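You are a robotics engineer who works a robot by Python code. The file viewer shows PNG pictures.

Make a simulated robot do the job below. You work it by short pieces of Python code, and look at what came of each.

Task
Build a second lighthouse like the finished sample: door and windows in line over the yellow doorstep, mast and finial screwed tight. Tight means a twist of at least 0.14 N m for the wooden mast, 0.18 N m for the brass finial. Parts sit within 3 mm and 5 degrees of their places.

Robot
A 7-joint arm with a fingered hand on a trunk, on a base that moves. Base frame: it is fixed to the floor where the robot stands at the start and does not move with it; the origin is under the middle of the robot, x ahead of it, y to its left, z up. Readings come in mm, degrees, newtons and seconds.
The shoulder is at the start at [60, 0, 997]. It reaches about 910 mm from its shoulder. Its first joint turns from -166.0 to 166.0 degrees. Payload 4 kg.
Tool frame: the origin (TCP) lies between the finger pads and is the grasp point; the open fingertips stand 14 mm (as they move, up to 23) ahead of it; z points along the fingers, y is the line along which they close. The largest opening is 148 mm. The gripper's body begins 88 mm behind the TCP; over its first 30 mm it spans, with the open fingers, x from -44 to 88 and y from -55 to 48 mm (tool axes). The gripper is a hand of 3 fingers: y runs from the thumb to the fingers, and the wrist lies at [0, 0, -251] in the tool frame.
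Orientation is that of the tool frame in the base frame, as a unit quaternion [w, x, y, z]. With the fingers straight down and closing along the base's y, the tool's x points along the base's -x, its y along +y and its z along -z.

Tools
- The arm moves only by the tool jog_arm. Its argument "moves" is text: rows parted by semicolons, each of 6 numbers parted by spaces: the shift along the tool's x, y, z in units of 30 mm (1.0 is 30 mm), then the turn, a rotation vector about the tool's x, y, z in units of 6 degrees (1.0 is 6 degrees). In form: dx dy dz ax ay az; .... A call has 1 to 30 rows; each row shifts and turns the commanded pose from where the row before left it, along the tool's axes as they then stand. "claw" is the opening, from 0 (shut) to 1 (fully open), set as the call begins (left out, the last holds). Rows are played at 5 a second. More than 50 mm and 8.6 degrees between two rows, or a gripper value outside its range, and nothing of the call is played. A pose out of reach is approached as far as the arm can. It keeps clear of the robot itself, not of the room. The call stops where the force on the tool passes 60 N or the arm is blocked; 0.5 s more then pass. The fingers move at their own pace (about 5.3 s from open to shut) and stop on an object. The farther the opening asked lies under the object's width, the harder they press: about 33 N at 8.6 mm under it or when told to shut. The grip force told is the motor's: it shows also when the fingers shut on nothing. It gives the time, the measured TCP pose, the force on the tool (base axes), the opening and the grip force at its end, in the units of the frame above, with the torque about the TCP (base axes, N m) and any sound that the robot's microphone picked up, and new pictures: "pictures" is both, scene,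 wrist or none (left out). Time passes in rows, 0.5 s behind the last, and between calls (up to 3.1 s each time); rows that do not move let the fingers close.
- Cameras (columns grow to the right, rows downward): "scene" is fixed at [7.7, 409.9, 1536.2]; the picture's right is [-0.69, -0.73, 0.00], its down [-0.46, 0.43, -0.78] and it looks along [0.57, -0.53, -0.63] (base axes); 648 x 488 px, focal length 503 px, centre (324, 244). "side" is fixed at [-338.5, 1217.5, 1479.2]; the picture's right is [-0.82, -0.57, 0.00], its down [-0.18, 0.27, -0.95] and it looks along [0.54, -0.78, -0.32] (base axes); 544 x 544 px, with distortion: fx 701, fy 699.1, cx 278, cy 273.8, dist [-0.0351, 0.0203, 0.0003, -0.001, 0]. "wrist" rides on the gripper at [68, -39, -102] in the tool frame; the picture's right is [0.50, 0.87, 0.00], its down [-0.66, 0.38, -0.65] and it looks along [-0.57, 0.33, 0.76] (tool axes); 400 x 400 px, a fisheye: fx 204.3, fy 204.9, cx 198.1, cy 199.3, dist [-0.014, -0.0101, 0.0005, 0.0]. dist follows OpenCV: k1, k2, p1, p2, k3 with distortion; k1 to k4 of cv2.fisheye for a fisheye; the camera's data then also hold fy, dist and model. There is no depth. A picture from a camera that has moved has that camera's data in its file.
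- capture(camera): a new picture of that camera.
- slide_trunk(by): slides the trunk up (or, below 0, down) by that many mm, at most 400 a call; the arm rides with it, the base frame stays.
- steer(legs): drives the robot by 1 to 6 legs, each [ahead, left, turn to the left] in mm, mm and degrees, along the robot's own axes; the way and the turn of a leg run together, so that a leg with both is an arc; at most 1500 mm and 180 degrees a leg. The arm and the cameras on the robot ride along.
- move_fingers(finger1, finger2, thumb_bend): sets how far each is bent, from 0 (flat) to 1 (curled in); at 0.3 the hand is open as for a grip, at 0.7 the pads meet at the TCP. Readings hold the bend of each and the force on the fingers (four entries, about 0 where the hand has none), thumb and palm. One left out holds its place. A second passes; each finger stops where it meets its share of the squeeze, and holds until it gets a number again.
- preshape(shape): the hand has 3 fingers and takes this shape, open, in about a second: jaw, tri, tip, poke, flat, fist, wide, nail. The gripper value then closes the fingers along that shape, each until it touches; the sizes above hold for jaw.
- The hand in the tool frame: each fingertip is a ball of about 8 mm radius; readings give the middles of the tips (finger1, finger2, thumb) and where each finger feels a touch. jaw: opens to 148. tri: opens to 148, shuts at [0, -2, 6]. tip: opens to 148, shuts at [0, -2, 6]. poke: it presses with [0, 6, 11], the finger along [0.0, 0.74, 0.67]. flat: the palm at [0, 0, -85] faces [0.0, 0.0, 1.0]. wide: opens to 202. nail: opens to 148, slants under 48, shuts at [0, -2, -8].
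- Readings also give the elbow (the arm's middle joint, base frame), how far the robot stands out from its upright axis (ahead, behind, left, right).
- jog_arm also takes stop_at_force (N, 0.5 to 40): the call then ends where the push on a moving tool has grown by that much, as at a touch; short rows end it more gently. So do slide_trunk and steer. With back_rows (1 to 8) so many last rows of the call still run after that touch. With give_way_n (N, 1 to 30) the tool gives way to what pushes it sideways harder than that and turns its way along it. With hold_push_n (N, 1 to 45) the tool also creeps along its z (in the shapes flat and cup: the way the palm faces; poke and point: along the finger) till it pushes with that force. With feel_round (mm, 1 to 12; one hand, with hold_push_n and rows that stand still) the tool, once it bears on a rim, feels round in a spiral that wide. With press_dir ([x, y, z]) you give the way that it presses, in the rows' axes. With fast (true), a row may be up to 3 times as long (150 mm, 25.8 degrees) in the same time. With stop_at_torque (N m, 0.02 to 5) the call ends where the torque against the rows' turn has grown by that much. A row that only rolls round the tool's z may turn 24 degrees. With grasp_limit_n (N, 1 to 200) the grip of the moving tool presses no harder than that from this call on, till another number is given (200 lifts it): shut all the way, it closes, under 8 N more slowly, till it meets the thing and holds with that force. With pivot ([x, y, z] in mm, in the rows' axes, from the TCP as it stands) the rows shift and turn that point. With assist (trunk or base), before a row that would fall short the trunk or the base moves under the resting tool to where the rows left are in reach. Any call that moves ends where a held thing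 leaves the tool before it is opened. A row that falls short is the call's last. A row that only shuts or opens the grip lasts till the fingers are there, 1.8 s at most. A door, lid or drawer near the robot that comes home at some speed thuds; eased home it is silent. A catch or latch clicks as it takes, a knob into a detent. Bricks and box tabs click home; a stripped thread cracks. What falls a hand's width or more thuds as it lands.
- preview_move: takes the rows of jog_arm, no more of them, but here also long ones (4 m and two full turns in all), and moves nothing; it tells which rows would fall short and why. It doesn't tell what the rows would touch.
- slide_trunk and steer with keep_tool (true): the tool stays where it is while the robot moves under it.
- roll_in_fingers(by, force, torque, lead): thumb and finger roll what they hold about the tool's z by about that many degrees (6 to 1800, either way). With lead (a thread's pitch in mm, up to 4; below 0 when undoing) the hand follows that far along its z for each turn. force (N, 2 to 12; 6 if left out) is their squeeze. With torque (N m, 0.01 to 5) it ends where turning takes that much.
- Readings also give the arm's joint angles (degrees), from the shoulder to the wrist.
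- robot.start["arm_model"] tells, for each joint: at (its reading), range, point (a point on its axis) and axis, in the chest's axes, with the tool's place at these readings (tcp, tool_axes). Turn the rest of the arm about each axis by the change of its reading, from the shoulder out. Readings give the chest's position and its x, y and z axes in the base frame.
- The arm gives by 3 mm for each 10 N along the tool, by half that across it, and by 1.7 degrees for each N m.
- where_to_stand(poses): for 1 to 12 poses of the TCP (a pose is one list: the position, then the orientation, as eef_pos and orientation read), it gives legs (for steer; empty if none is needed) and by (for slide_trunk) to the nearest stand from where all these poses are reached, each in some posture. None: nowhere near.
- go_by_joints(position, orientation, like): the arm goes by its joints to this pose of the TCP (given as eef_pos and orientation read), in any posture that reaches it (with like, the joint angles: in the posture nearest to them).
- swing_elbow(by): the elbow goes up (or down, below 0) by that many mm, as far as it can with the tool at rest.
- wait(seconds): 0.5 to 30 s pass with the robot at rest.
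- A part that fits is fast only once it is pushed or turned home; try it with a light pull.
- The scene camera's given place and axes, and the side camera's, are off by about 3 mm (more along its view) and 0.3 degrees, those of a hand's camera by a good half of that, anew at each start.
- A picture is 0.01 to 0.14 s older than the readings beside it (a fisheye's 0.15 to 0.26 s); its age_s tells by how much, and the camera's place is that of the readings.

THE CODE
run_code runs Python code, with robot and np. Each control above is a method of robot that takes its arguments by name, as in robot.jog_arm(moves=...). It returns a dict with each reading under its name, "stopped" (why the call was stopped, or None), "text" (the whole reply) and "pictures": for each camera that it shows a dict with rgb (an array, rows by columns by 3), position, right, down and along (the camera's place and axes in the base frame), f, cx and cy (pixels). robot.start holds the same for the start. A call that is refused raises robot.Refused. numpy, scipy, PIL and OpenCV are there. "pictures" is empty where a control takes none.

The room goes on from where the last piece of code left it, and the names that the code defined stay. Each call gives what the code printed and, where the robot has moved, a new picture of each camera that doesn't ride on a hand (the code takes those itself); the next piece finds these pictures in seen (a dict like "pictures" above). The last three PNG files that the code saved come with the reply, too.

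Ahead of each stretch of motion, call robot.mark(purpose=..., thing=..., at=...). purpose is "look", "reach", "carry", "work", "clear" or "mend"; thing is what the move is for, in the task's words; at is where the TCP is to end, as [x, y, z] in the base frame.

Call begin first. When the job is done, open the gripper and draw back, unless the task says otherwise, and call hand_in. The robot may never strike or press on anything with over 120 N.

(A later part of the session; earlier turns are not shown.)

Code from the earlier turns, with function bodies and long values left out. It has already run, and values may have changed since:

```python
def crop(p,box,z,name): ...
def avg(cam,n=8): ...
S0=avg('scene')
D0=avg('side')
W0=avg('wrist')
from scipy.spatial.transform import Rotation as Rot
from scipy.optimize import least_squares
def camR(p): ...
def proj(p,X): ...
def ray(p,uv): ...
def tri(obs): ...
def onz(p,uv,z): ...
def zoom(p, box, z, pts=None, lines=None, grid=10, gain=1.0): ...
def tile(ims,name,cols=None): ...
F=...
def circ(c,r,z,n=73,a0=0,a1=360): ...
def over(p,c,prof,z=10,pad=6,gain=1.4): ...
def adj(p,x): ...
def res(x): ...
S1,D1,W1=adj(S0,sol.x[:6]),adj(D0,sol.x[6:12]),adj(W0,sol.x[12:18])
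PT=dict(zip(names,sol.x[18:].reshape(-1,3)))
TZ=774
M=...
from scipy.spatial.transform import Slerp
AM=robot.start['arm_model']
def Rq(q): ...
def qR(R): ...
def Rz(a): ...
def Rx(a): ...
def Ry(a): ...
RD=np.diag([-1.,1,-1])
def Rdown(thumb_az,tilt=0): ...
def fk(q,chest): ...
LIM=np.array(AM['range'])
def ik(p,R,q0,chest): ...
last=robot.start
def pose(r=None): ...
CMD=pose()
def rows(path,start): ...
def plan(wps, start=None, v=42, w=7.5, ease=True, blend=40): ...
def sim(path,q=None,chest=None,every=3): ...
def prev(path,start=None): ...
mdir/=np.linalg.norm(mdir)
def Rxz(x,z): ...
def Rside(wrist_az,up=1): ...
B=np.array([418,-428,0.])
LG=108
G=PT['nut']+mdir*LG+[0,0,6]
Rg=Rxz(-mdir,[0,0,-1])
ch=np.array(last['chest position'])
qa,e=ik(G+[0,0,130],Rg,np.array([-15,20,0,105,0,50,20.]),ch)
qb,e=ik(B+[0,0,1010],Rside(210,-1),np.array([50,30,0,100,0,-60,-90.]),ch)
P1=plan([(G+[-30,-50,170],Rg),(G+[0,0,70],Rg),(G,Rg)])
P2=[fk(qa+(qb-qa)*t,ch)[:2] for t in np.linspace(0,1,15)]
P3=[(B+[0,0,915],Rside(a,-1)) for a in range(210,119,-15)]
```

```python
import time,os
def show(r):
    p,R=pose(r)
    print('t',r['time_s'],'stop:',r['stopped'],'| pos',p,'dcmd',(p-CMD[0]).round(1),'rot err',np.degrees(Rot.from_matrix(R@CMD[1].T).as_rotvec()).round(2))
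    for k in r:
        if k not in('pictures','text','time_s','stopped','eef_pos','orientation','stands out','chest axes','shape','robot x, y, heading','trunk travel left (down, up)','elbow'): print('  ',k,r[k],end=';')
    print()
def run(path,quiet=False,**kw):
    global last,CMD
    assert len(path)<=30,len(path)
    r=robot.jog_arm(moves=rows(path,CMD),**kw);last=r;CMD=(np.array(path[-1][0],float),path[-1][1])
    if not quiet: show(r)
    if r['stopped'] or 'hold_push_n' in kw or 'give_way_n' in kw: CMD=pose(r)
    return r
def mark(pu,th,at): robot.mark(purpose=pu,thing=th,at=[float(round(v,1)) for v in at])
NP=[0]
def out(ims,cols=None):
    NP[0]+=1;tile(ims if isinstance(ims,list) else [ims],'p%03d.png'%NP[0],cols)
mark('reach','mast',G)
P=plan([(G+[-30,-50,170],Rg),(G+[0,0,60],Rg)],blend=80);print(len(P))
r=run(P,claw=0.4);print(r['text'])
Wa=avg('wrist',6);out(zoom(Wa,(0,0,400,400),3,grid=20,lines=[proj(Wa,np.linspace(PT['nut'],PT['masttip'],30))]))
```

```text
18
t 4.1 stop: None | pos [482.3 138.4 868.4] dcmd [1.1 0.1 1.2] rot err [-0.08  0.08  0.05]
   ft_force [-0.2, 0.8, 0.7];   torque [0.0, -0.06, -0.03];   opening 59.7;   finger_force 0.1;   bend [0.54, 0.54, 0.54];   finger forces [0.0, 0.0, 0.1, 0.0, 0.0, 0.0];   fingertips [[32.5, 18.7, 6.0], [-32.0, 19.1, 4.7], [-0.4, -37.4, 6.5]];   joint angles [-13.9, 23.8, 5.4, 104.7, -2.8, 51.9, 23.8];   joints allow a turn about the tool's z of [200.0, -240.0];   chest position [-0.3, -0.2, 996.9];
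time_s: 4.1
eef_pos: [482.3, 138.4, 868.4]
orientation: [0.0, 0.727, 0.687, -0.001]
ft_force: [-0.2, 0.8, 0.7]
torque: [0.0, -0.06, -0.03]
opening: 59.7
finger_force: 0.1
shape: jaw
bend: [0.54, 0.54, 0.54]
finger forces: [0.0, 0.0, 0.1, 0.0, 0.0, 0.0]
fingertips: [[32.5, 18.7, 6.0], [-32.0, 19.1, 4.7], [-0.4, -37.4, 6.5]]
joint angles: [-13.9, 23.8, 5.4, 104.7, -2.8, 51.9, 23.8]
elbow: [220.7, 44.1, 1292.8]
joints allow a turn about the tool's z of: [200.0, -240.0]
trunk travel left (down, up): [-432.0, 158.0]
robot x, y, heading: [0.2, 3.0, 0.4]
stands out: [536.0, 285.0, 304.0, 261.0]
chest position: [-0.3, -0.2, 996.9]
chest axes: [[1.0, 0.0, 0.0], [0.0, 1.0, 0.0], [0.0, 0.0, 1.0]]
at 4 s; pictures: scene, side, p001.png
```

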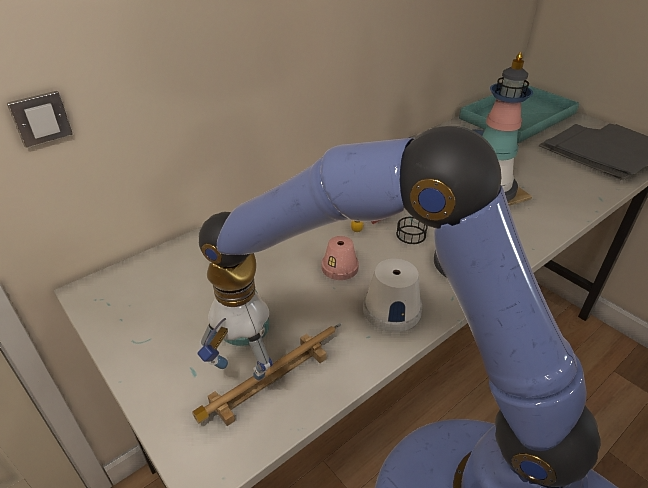

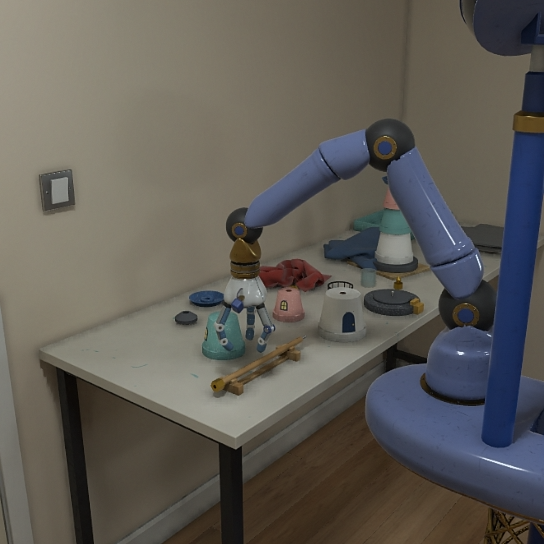

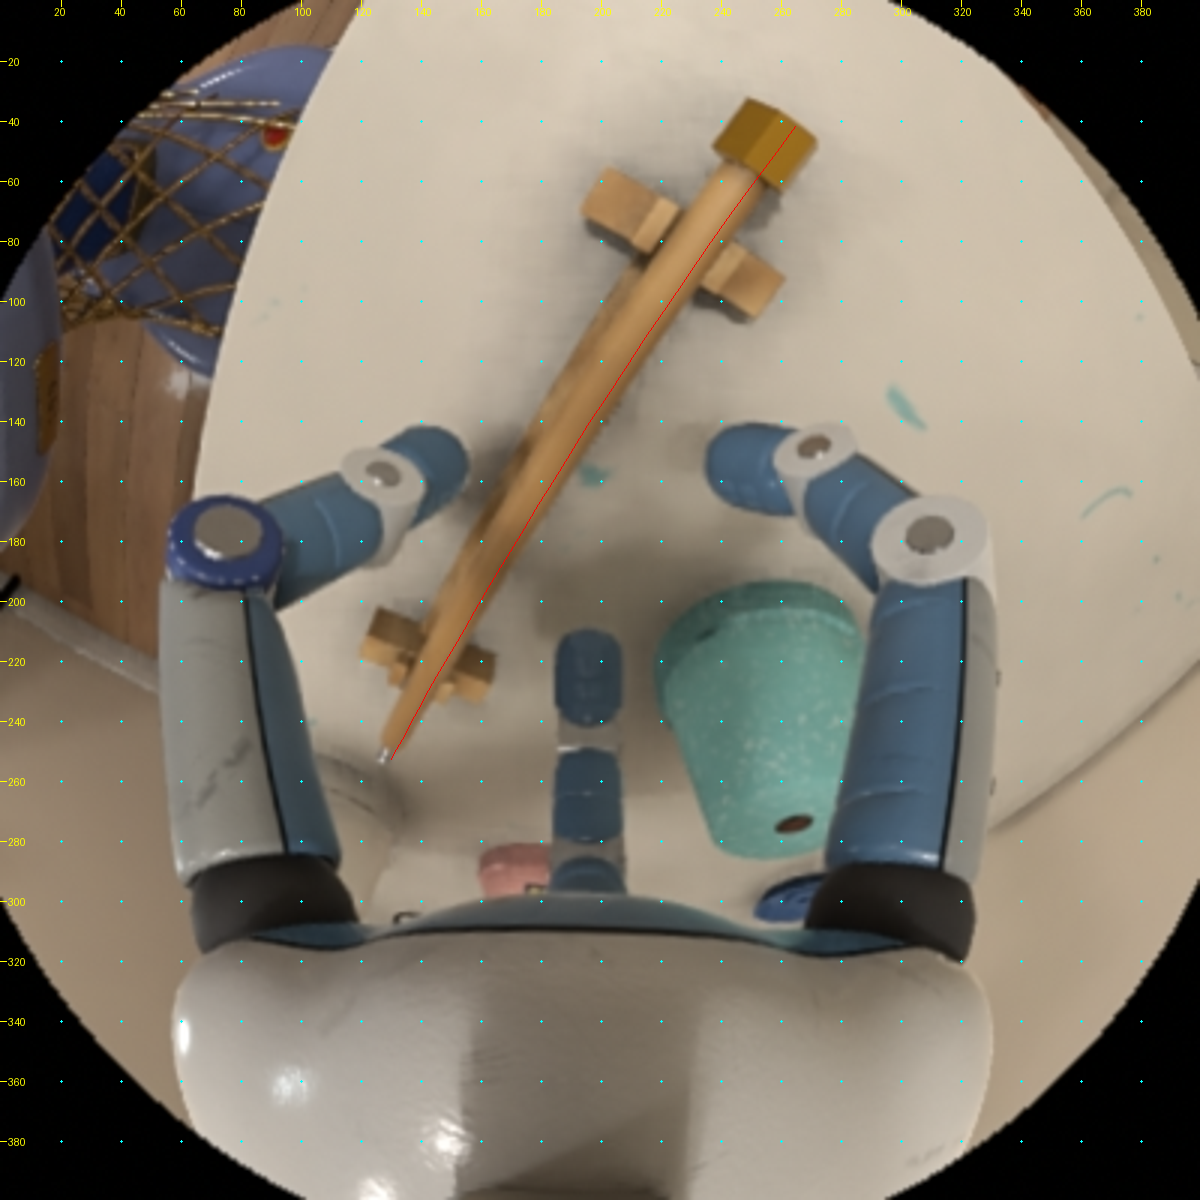

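```python
from scipy.ndimage import map_coordinates,gaussian_filter1d
Wa['r']=last;W0['r']=robot.start
def samp(p,uv):
    a=p['rgb'].astype(float);uv=np.asarray(uv)
    return np.stack([map_coordinates(a[...,c],[uv[...,1],uv[...,0]],order=1,mode='nearest') for c in range(3)],-1)
def edges(p,uv,nrm,w=4):
    t=np.arange(-w-1.5,w+1.51,.25);pts=uv[:,None]+t[None,:,None]*nrm[:,None];tn=nrm[:,::-1]*[1,-1]
    c=sum(samp(p,pts+k*tn[:,None]) for k in(-.7,0,.7))/3
    g=np.linalg.norm(gaussian_filter1d(c,2.5,axis=1,order=1),axis=2)*4
    gg=g.copy();gg[:,np.abs(t)>w]=0;i=np.clip(gg.argmax(1),1,len(t)-2);k=np.arange(len(i))
    a,b,c_=g[k,i-1],g[k,i],g[k,i+1];off=t[i]+.25*np.clip((a-c_)/(2*(a-2*b+c_)-1e-9),-1,1)
    return uv+off[:,None]*nrm,b*(np.abs(off)<w-.2),off
def normals(uv):
    d=np.gradient(uv,axis=0);d/=np.linalg.norm(d,axis=1)[:,None]+1e-9;return d[:,::-1]*[1,-1]
def rays(p,uvs): return np.array([ray(p,u)[1] for u in uvs])
def toolcam(p):
    P_,R=pose(p['r']);return (p['position']-P_)@R,camR(p)@R
print(toolcam(W0),toolcam(Wa))
cp=(toolcam(W0)[0]+toolcam(Wa)[0])/2;cR=Rot.from_matrix([toolcam(W0)[1],toolcam(Wa)[1]]).mean().as_matrix()
def astool(p): q=dict(p);q['position']=cp;q['right'],q['down'],q['along']=cR;return q
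def adjc(p,x): # offsets in the camera's own axes
    q=dict(p);R0=camR(p);R=Rot.from_rotvec(np.radians(x[3:6])).as_matrix()@R0
    q['right'],q['down'],q['along']=R;q['position']=p['position']+x[:3]@R0;return q
def sphere_sil(p,c,r,n=60):
    o=p['position'];d=c-o;L=np.linalg.norm(d);d/=L;a=np.cross(d,p['down']);a/=np.linalg.norm(a);b=np.cross(d,a);t=np.linspace(0,2*np.pi,n)
    return proj(p,c-d*r*r/L+r*np.sqrt(1-r*r/L/L)*(np.outer(np.cos(t),a)+np.outer(np.sin(t),b)))
ims=[]
for p in(W0,Wa):
    q=astool(p);Rr=p['r']['opening']/2+8
    for az in(30,150,270):
        c=np.array([Rr*np.cos(np.radians(az)),Rr*np.sin(np.radians(az)),6]);L=sphere_sil(q,c,8);m=L.mean(0).astype(int)
        ims.append(zoom(q,(m[0]-24,m[1]-24,m[0]+24,m[1]+24),8,lines=[L]))
out(ims,3)
out([zoom(Wa,(180,20,320,160),6),zoom(Wa,(100,150,290,290),6)])
```

```text
(array([  67.29,  -38.4 , -103.43]), array([[ 0.5 ,  0.86, -0.  ],
       [-0.66,  0.38, -0.65],
       [-0.56,  0.33,  0.76]])) (array([  67.7 ,  -38.24, -103.35]), array([[ 0.5 ,  0.87, -0.  ],
       [-0.66,  0.38, -0.65],
       [-0.57,  0.33,  0.76]]))
at 4 s; pictures: p002.png
```

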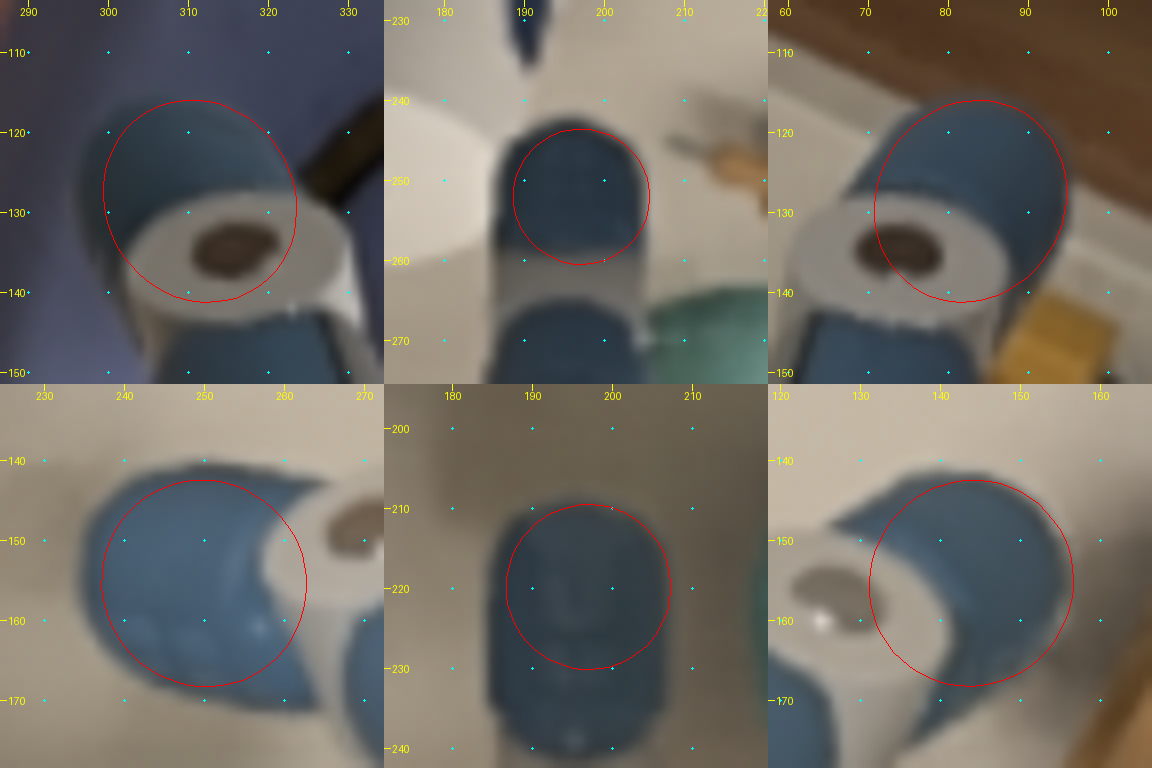

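View /workdir/runs/start0/p003.png

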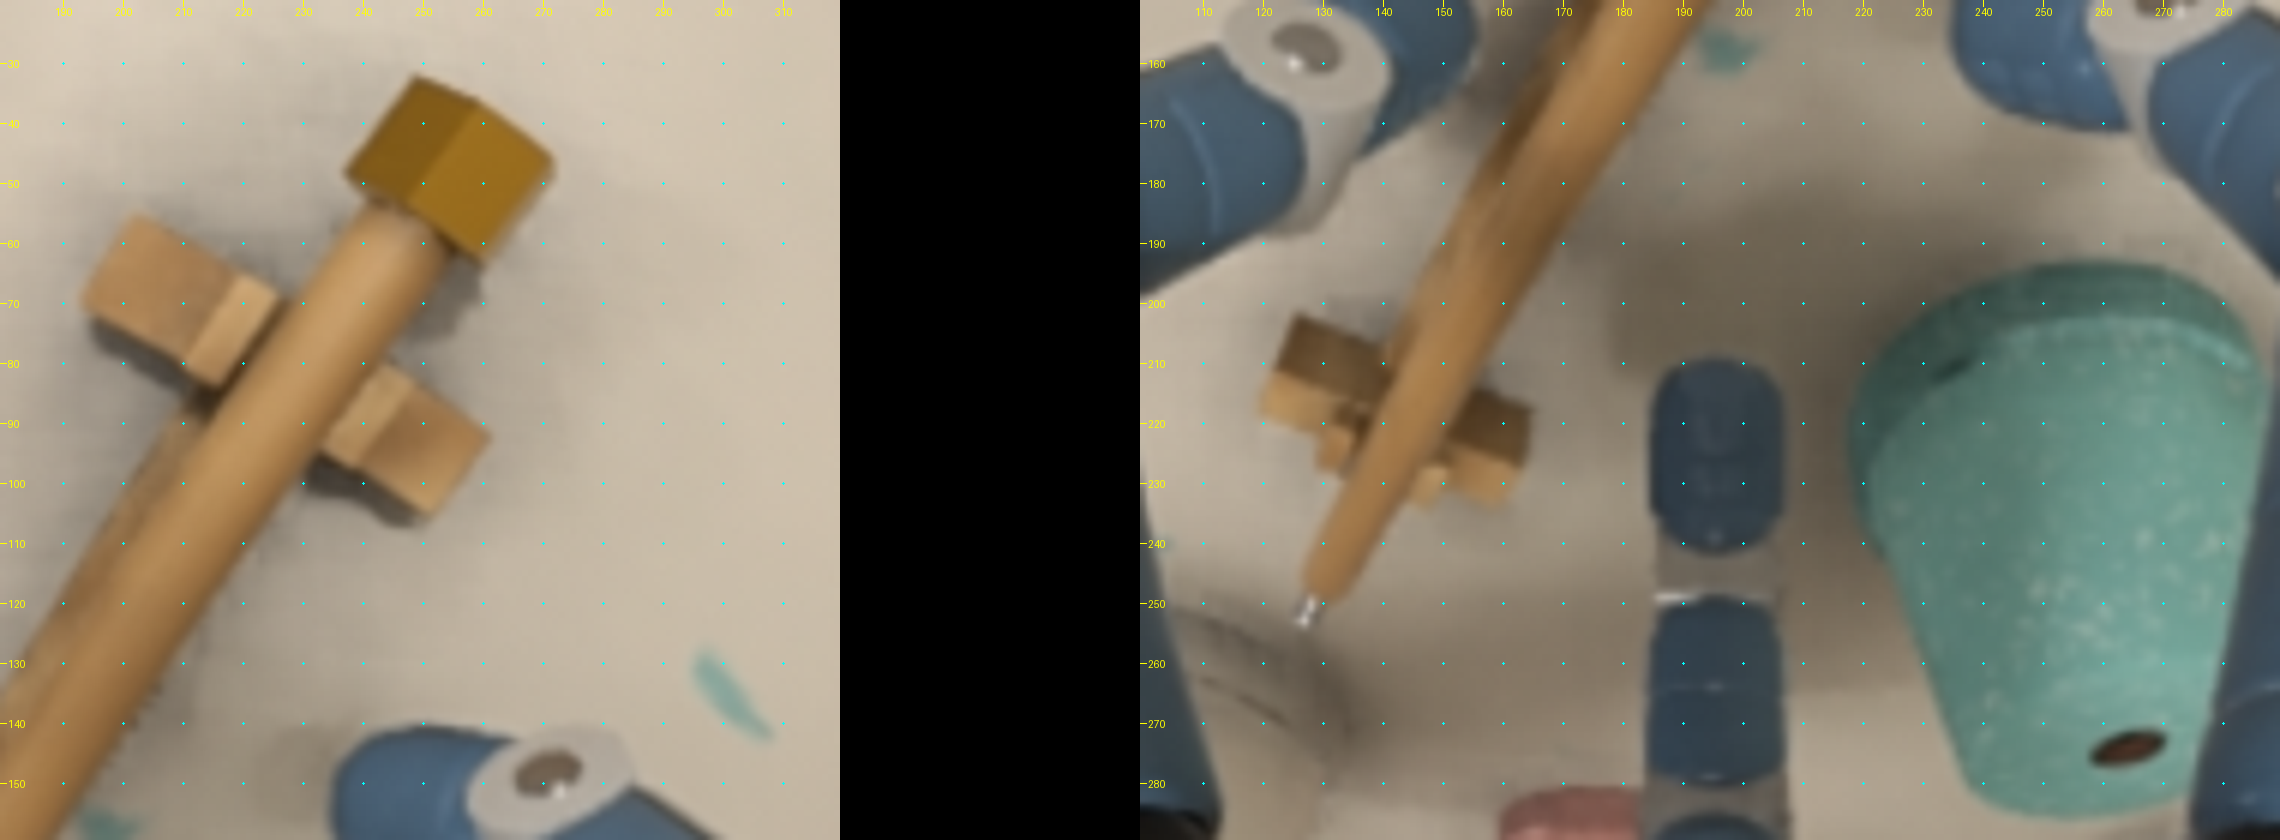

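```python
TIPE=[]
for p,arcs in((W0,{30:(170,300),150:(190,350),270:(250,380)}),(Wa,{30:(100,270),150:(190,350),270:(260,400)})):
    q=astool(p);Rr=p['r']['opening']/2+8
    for az,(a0,a1) in arcs.items():
        c=np.array([Rr*np.cos(np.radians(az)),Rr*np.sin(np.radians(az)),6]);L=sphere_sil(q,c,8.5)+[-1.5,0];n=normals(L)
        an=np.degrees(np.arctan2(*(L-L.mean(0)).T[::-1]));k=((an-a0)%360)<(a1-a0)
        e,g,o=edges(q,L[k],n[k],2.5);TIPE.append((c,e[g>3]))
V={'S':('s',S0),'D':('d',D0),'W':('w',W0),'Wa':('w',Wa)}
F['teal']['Wa']=(264.2,274.2);F['spot2']['Wa']=(300.6,135.6);F['masttip']['Wa']=(126.2,253.3);F['rack2']['Wa']=(125.7,201.6)
F['rackT1']=dict(S=(225.8,419.3),D=(238,386),Wa=(202.3,54.6));F['rackT2']=dict(S=(207,395.5),Wa=(261.5,92.3));F['rackT3']=dict(S=(214.5,390.6),Wa=(251,105.5))
F['spot4']=dict(D=(249.8,371.6),Wa=(197.2,158))
TABLE=['spot1','spot2','spot3','spot4','rack1','rack2']
def sphres(q,c,e,r):
    d=rays(q,e);v=c-q['position'];L=np.linalg.norm(v);return (np.arccos(np.clip(d@v/L,-1,1))-np.arcsin(r/L))*q['f']
def bundle():
    global CAL,VC,PT
    names=[k for k in F if len(F[k])>1];wv=[k for k in V if k not in('S','D')]
    X0=np.array([tri([(V[c][1],np.array(uv)) for c,uv in F[k].items()])[0] for k in names]);n0=19+6*len(wv)
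    def cams(x):
        cal={'s':x[:6],'d':x[6:12],'w':x[12:18]}
        return cal,{k:adjc(p,cal[t]+(x[19+6*wv.index(k):25+6*wv.index(k)] if k in wv else 0)) for k,(t,p) in V.items()}
    idx={c:[i for i,k in enumerate(names) if c in F[k]] for c in V};ob={c:np.array([F[names[i]][c] for i in idx[c]]) for c in V}
    q0=astool(W0);tr=[(c,rays(q0,e)@camR(q0).T) for c,e in TIPE if len(e)]
    def res(x):
        cal,cs=cams(x);X=x[n0:].reshape(-1,3);r=[((proj(cs[c],X[idx[c]])-ob[c])/0.3).ravel() for c in V if idx[c]]
        r.append(x[:18]/np.array([3,3,4,.25,.25,.25]*2+[1.7,1.7,2.2,.2,.2,.2]));r.append([(x[18]-8.5)/.3]);r.append(x[19:n0]/np.array([.3,.3,.3,.06,.06,.06]*len(wv)))
        z=np.array([X[names.index(k),2] for k in TABLE]);r.append((z-z.mean())/0.3)
        q=adjc(q0,cal['w']);Rc=camR(q)
        for c,d in tr:
            v=c-q['position'];L=np.linalg.norm(v);r.append((np.arccos(d@Rc@v/L)-np.arcsin(x[18]/L))*204/1.2)
        return np.concatenate(r)
    s=least_squares(res,np.r_[np.zeros(18),8.5,np.zeros(6*len(wv)),X0.ravel()],loss='soft_l1',f_scale=2)
    CAL,VC=cams(s.x);PT=dict(zip(names,s.x[n0:].reshape(-1,3)));print(CAL,s.x[18:n0],s.cost)
    for k in names: print(k,PT[k],'max err %.1f'%max(np.abs(proj(VC[c],PT[k])[0]-uv).max() for c,uv in F[k].items()))
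bundle()
def cyl_sil(p,a,b,r,n=30):
    u=(b-a)/np.linalg.norm(b-a);v=a-p['position'];v-=u*(v@u);L=np.linalg.norm(v);v/=L;w=np.cross(u,v)
    return [proj(p,np.linspace(a,b,n)+s*w*r*np.sqrt(1-r*r/L/L)-v*r*r/L) for s in(1,-1)]
out([zoom(VC['Wa'],(100,20,300,270),4,lines=cyl_sil(VC['Wa'],PT['nut'],PT['masttip'],6),grid=0),zoom(VC['S'],(185,310,350,435),6,lines=cyl_sil(VC['S'],PT['nut'],PT['masttip'],6),grid=0)])
```

```text
{'s': array([ 1.93, -0.88,  0.3 ,  0.1 , -0.01, -0.01]), 'd': array([-1.35,  0.99,  1.21,  0.01, -0.06,  0.03]), 'w': array([ 1.06,  0.45, -1.39,  0.02, -0.11,  0.12])} [ 8.39  0.01  0.03 -0.04  0.02  0.01 -0.01  0.01 -0.03  0.03 -0.02 -0.03  0.02] 26.028971766660565
white [ 438.31 -190.81  882.1 ] max err 0.2
pink [ 604.95 -204.05  849.49] max err 0.1
teal [611.38  59.33 865.41] max err 0.2
saucer [ 849.31 -164.34  787.36] max err 0.0
roof [800.32 -23.34 804.35] max err 0.1
stud [ 413.29 -423.75  819.54] max err 0.1
fintip [ 461.78 -564.81  814.53] max err 0.1
masttip [465.8  -68.83 804.22] max err 0.6
mastwood [467.31 -49.92 804.35] max err 0.2
nut [484.97 245.97 803.73] max err 0.1
spot1 [ 422.14 -101.23  776.72] max err 0.2
spot2 [584.73 192.97 776.7 ] max err 0.3
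spot3 [ 371.84 -309.54  776.69] max err 0.1
knob [ 392.32 -163.92  818.78] max err 0.0
stepA [ 330.92 -405.65  799.87] max err 0.2
rack1 [452.98 209.73 776.69] max err 0.0
rack2 [440.99   9.81 776.68] max err 0.2
pinkwin [ 596.69 -170.04  820.72] max err 0.2
board [ 504.77 -623.03  776.23] max err 0.1
rackT1 [451.44 210.68 798.13] max err 0.6
rackT2 [511.35 207.09 796.3 ] max err 0.1
rackT3 [509.98 191.65 796.6 ] max err 0.5
spot4 [497.55 110.58 776.62] max err 0.4
at 4 s; pictures: p004.png
```

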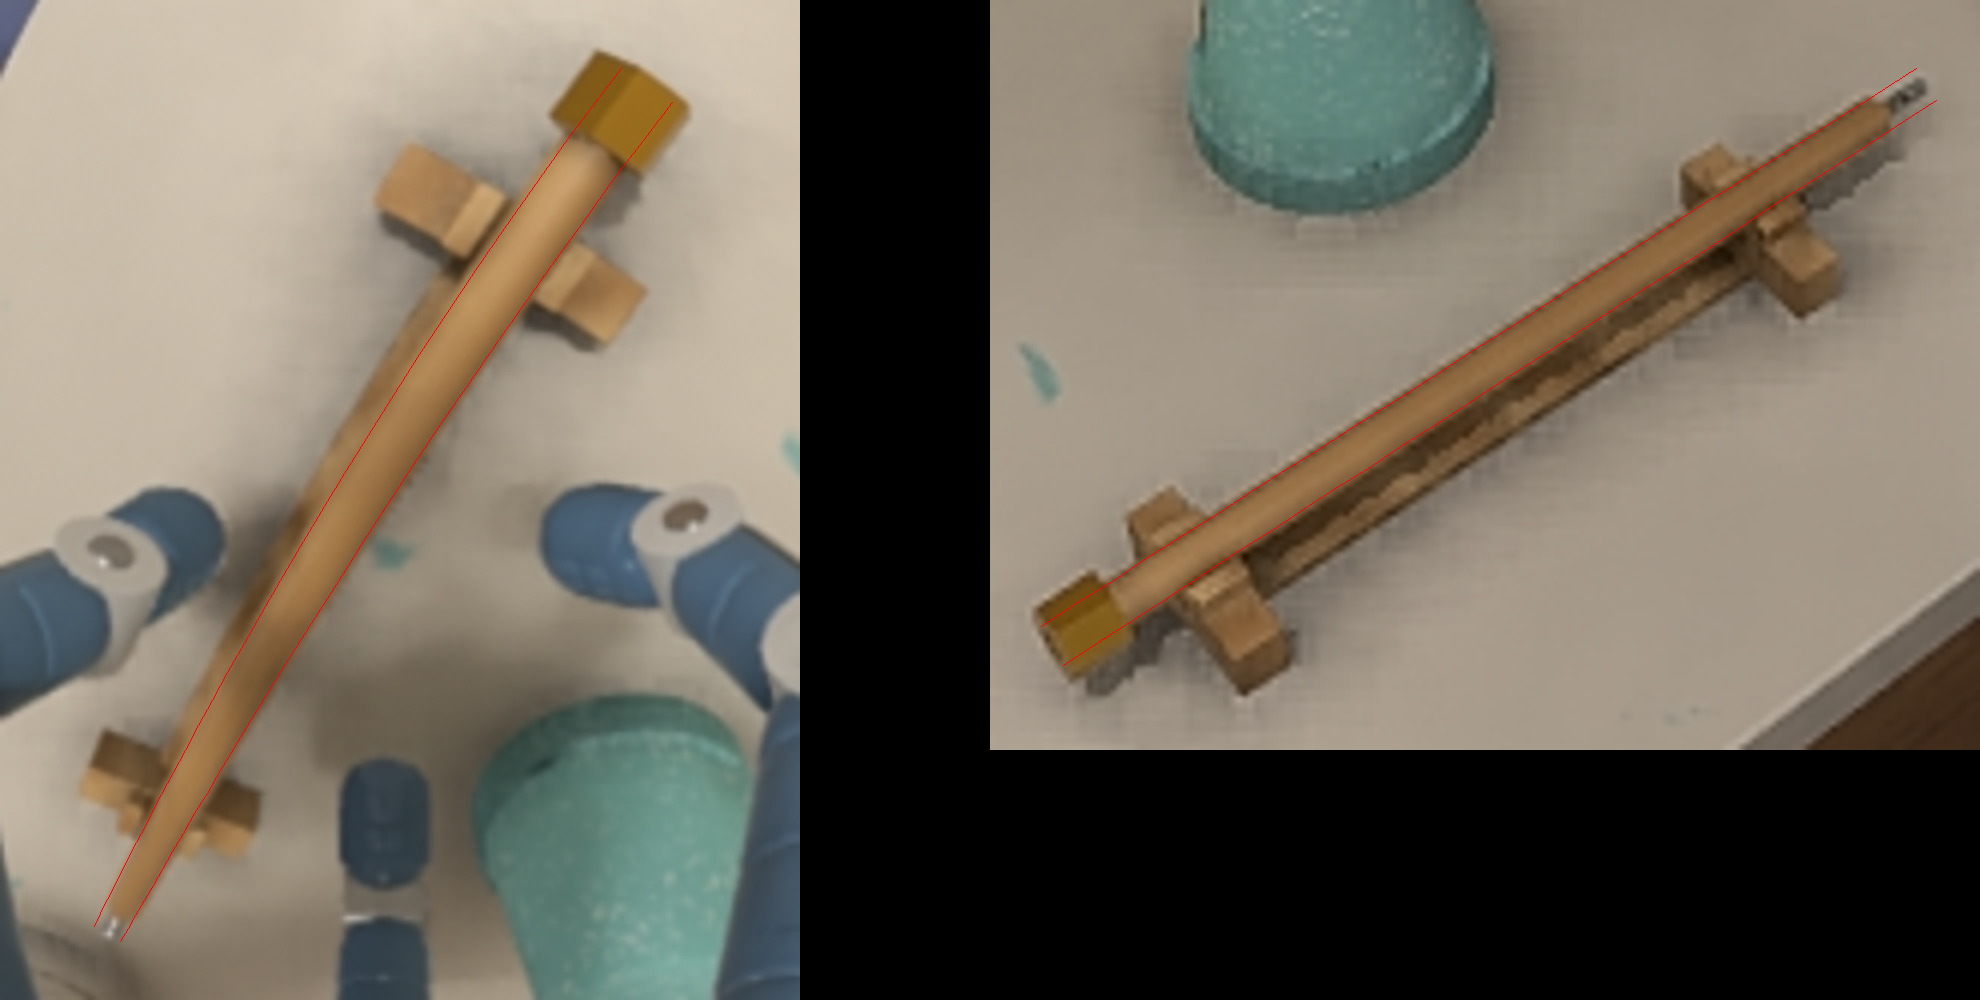

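```python
TZ=776.7
mdir=PT['mastwood']-PT['nut'];mdir[2]=0;mdir/=np.linalg.norm(mdir);Rg=Rxz(-mdir,[0,0,-1])
G=PT['nut']+mdir*LG;G[2]=803.2;G=G-Rg@[0,-3,5.5]
CMD=pose();mark('reach','mast',G)
run(plan([(G,Rg)],v=22),claw=0.26)
run([CMD]*6,claw=0)
def wr(n=5):
    p=avg('wrist',n);p['r']=last;q=adjc(p,CAL['w']);q['raw']=p;return q
def sc(n=3):
    p=avg('scene',n);q=adjc(p,CAL['s']);q['raw']=p;return q
def sd(n=3):
    p=avg('side',n);q=adjc(p,CAL['d']);q['raw']=p;return q
Wb=wr();out(zoom(Wb,(0,0,400,400),3,grid=20,lines=cyl_sil(Wb,PT['nut'],PT['masttip'],6)))
```

```text
t 5.6 stop: None | pos [481.6 137.8 806.2] dcmd [ 0.1 -0.2 -2.5] rot err [-0.08  0.08  0.18]
   ft_force [-0.1, 0.4, 0.3];   torque [0.03, 0.0, 0.03];   opening 37.8;   finger_force 0.0;   bend [0.59, 0.6, 0.6];   finger forces [0.2, 0.0, 0.1, 0.0, 0.0, 0.0];   fingertips [[23.5, 14.0, 5.7], [-24.1, 13.3, 6.5], [0.0, -27.7, 5.5]];   joint angles [-14.3, 29.7, 4.8, 107.9, -3.6, 42.6, 24.2];   joints allow a turn about the tool's z of [200.0, -240.0];   chest position [-0.3, -0.1, 996.9];
t 8.4 stop: None | pos [481.6 137.9 806.2] dcmd [ 0.1 -0.1 -2.5] rot err [-0.08  0.08  0.18]
   ft_force [-0.6, -0.8, 0.2];   mean force [0.01, -0.03, -0.08];   torque [-0.01, 0.0, 0.02];   opening 8.9;   finger_force 32.9;   bend [0.72, 0.72, 0.66];   finger forces [1.3, 0.5, 0.1, 0.0, 0.0, 0.0];   fingertips [[5.0, -1.5, 3.2], [-4.4, 0.4, 3.9], [0.0, -9.6, 2.6]];   touch [[20.9, 2.5, -12.8], [-19.6, 1.5, -10.0], None];   joint angles [-14.3, 29.7, 4.8, 108.0, -3.6, 42.5, 24.2];   joints allow a turn about the tool's z of [200.0, -240.0];   chest position [-0.2, -0.1, 996.9];
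at 8 s; pictures: scene, side, p005.png
```

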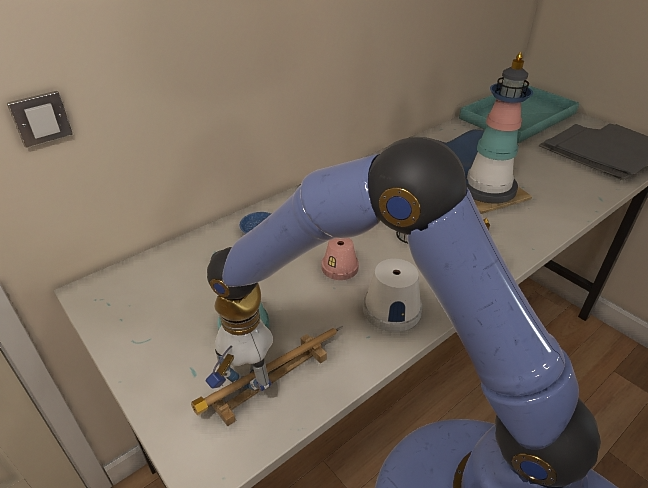

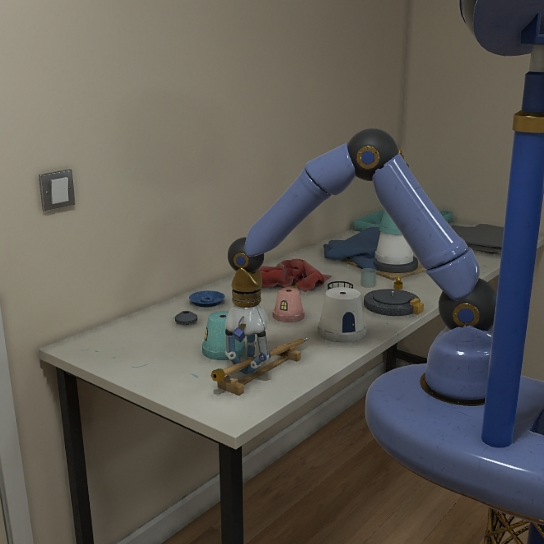

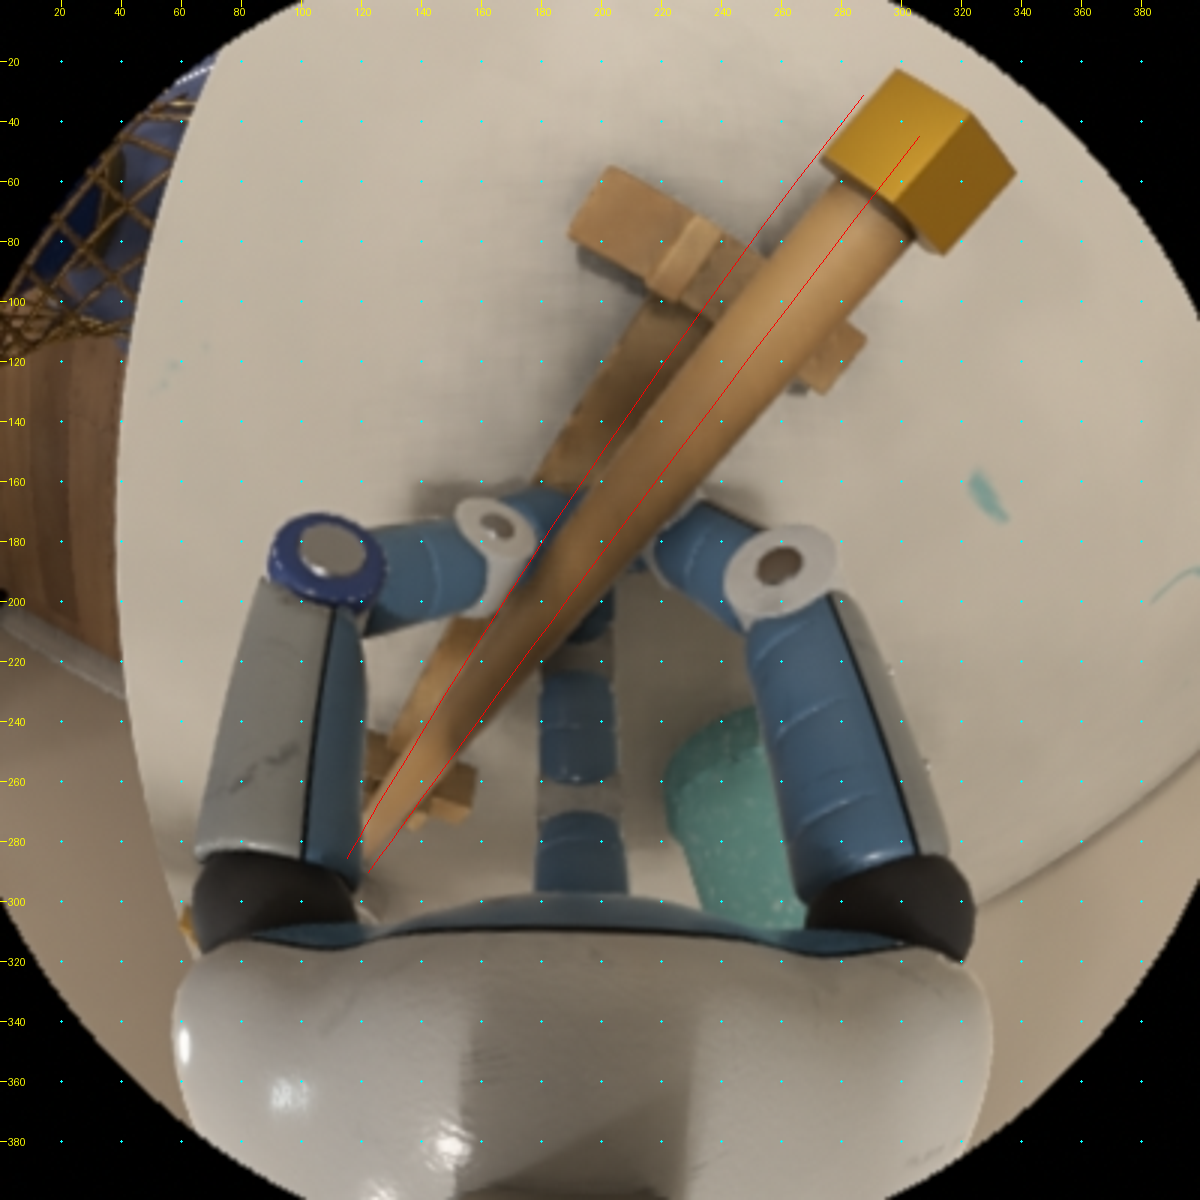

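```python
pts=[proj(Wb,PT[k])[0] for k in('rackT1','rackT2','rackT3','spot2')];print(pts)
print(toolcam(Wb['raw'])[0])
out(zoom(Wb,(180,10,350,190),7,pts=pts))
```

```text
[array([207.79,  54.27]), array([291.22, 112.83]), array([276.01, 130.92]), array([328.85, 164.84])]
[  67.26  -38.92 -104.14]
at 8 s; pictures: p006.png
```

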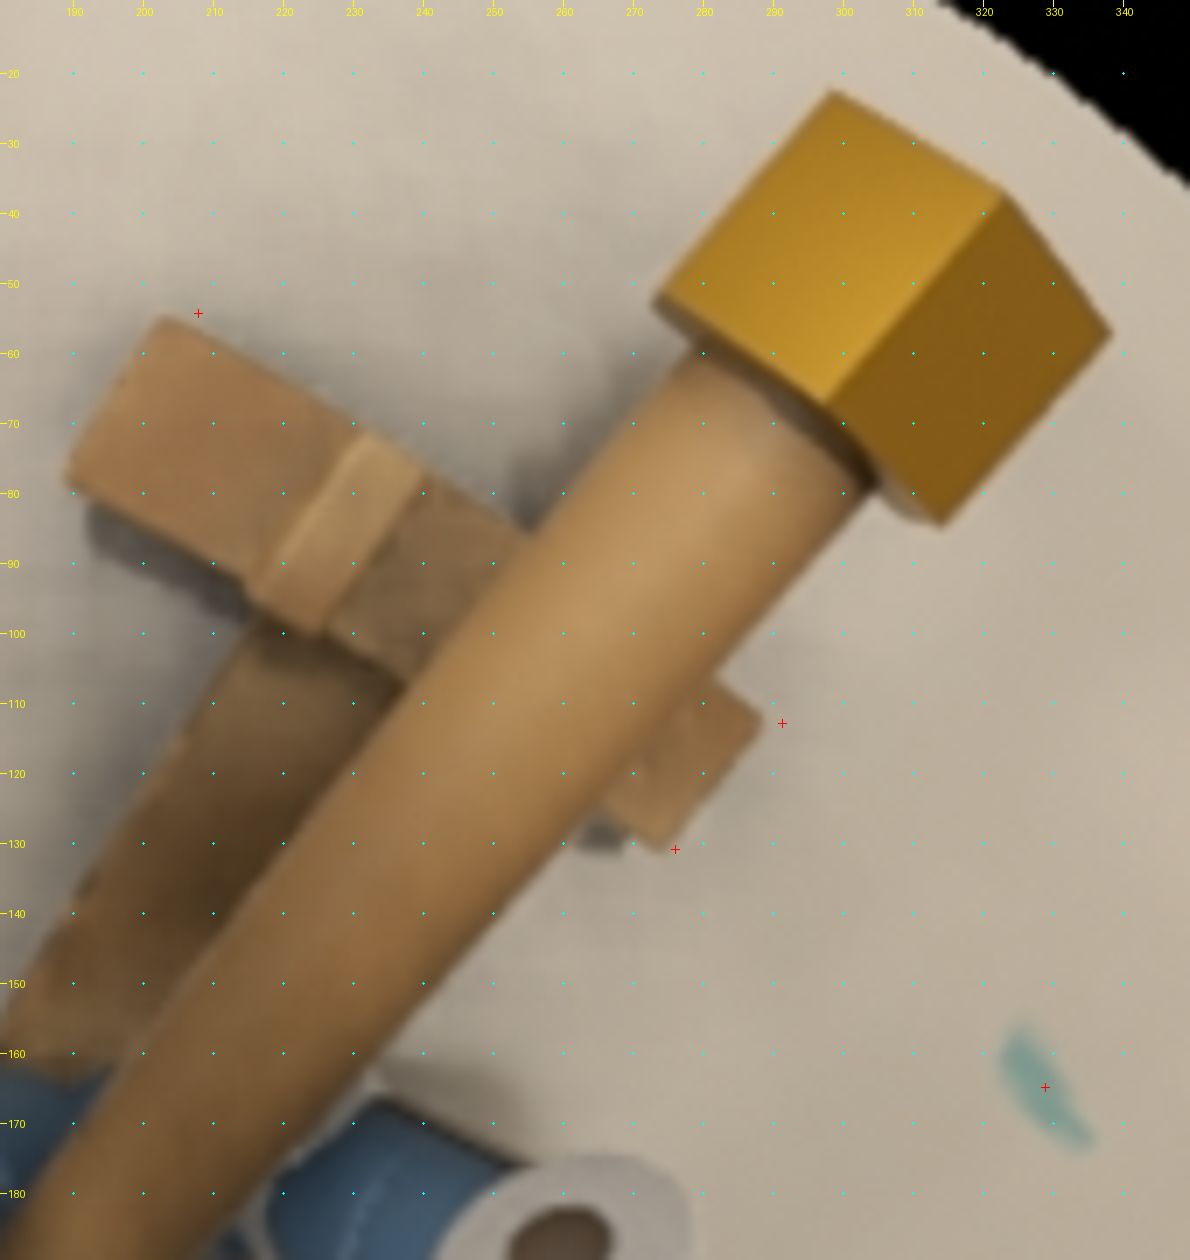

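```python
CPS=[toolcam(p)[0] for p in(W0,Wa,Wb['raw'])]
mark('mend','mast',G+[0,0,3])
run([CMD]*4,claw=0.2)
run([(CMD[0]+[0,0,k],CMD[1]) for k in(2,3.5)])
Wb=wr();CPS.append(toolcam(Wb['raw'])[0]);print(CPS)
out(zoom(Wb,(60,0,360,300),4,grid=20,lines=cyl_sil(Wb,PT['nut'],PT['masttip'],6)))
```

```text
t 10.2 stop: None | pos [481.6 137.8 806.4] dcmd [ 0.1 -0.2 -2.3] rot err [-0.08  0.08  0.18]
   ft_force [0.0, -0.1, 0.7];   mean force [0.02, -0.1, -0.39];   torque [0.01, 0.0, -0.02];   opening 30.7;   finger_force 0.0;   bend [0.62, 0.62, 0.62];   finger forces [0.0, 0.1, 0.0, 0.0, 0.0, 0.0];   fingertips [[19.0, 10.9, 5.3], [-19.9, 11.6, 5.2], [0.2, -22.8, 5.7]];   joint angles [-14.3, 29.7, 4.8, 108.0, -3.6, 42.6, 24.2];   joints allow a turn about the tool's z of [200.0, -240.0];   chest position [-0.2, -0.1, 996.9];
t 11.0 stop: None | pos [480.7 139.4 811. ] dcmd [-0.8  1.4 -1.2] rot err [-0.08  0.08  0.18]
   ft_force [0.2, 1.1, 0.3];   torque [0.01, -0.03, -0.01];   opening 30.7;   finger_force 0.0;   bend [0.62, 0.62, 0.62];   finger forces [0.0, 0.0, 0.0, 0.1, 0.0, 0.0];   fingertips [[19.0, 10.9, 5.3], [-19.9, 11.6, 5.2], [0.2, -22.8, 5.7]];   joint angles [-14.4, 29.4, 4.9, 107.7, -3.5, 43.1, 24.4];   joints allow a turn about the tool's z of [200.0, -240.0];   chest position [-0.2, 0.0, 996.9];
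[array([  67.29,  -38.4 , -103.43]), array([  67.7 ,  -38.24, -103.35]), array([  67.26,  -38.92, -104.14]), array([  67.44,  -37.62, -103.75])]
at 11 s; pictures: scene, side, p007.png
```

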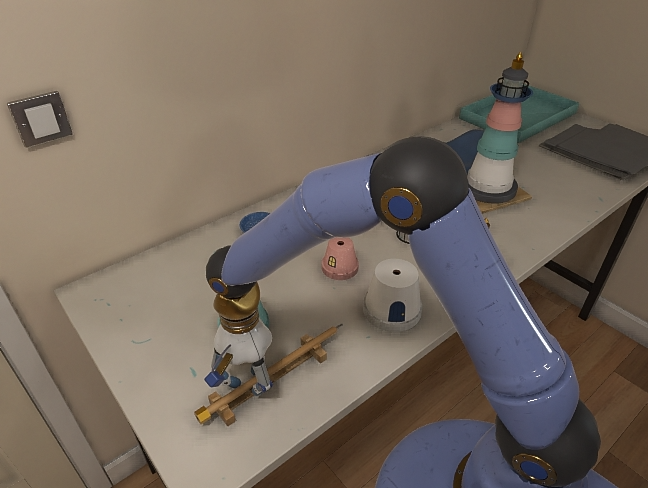

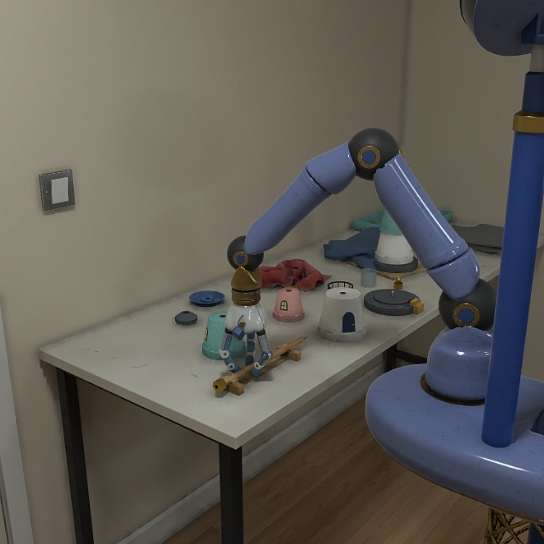

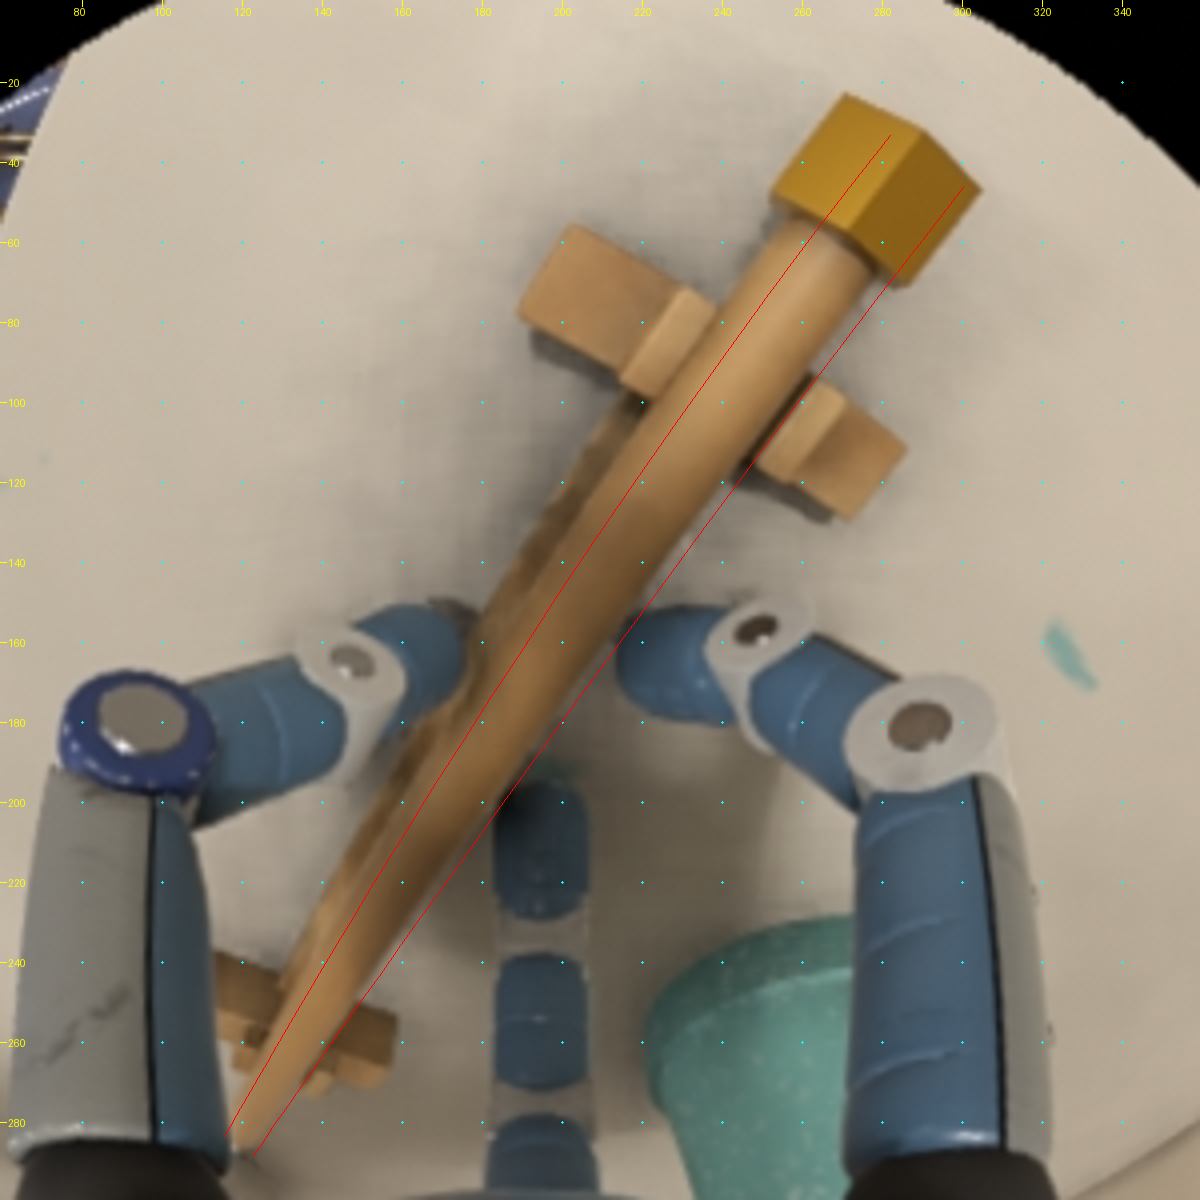

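```python
T=(CMD[0]+[-1,0,-1.2],CMD[1])
run([T]*6,claw=0,grasp_limit_n=7)
Wb=wr();CPS.append(toolcam(Wb['raw'])[0]);print(CPS[-1])
out(zoom(Wb,(60,0,360,300),4,grid=20,lines=cyl_sil(Wb,PT['nut'],PT['masttip'],6)))
```

```text
t 12.7 stop: None | pos [481.  138.5 809.2] dcmd [ 0.5  0.5 -1.8] rot err [-0.08  0.08  0.18]
   ft_force [-0.3, 0.4, -0.2];   mean force [-0.14, -0.09, 0.02];   torque [-0.03, 0.01, 0.03];   opening 10.6;   finger_force 6.9;   bend [0.71, 0.71, 0.64];   finger forces [0.0, 0.0, 0.0, 0.1, 1.6, 0.1];   fingertips [[6.8, 2.4, 4.5], [-6.1, 3.3, 4.7], [0.3, -17.0, 5.1]];   touch [None, None, [0.2, -13.4, -0.8]];   joint angles [-14.4, 29.5, 4.8, 107.9, -3.5, 42.8, 24.3];   joints allow a turn about the tool's z of [200.0, -240.0];   chest position [-0.2, -0.1, 996.9];
[  67.71  -39.94 -102.84]
at 13 s; pictures: scene, side, p008.png
```

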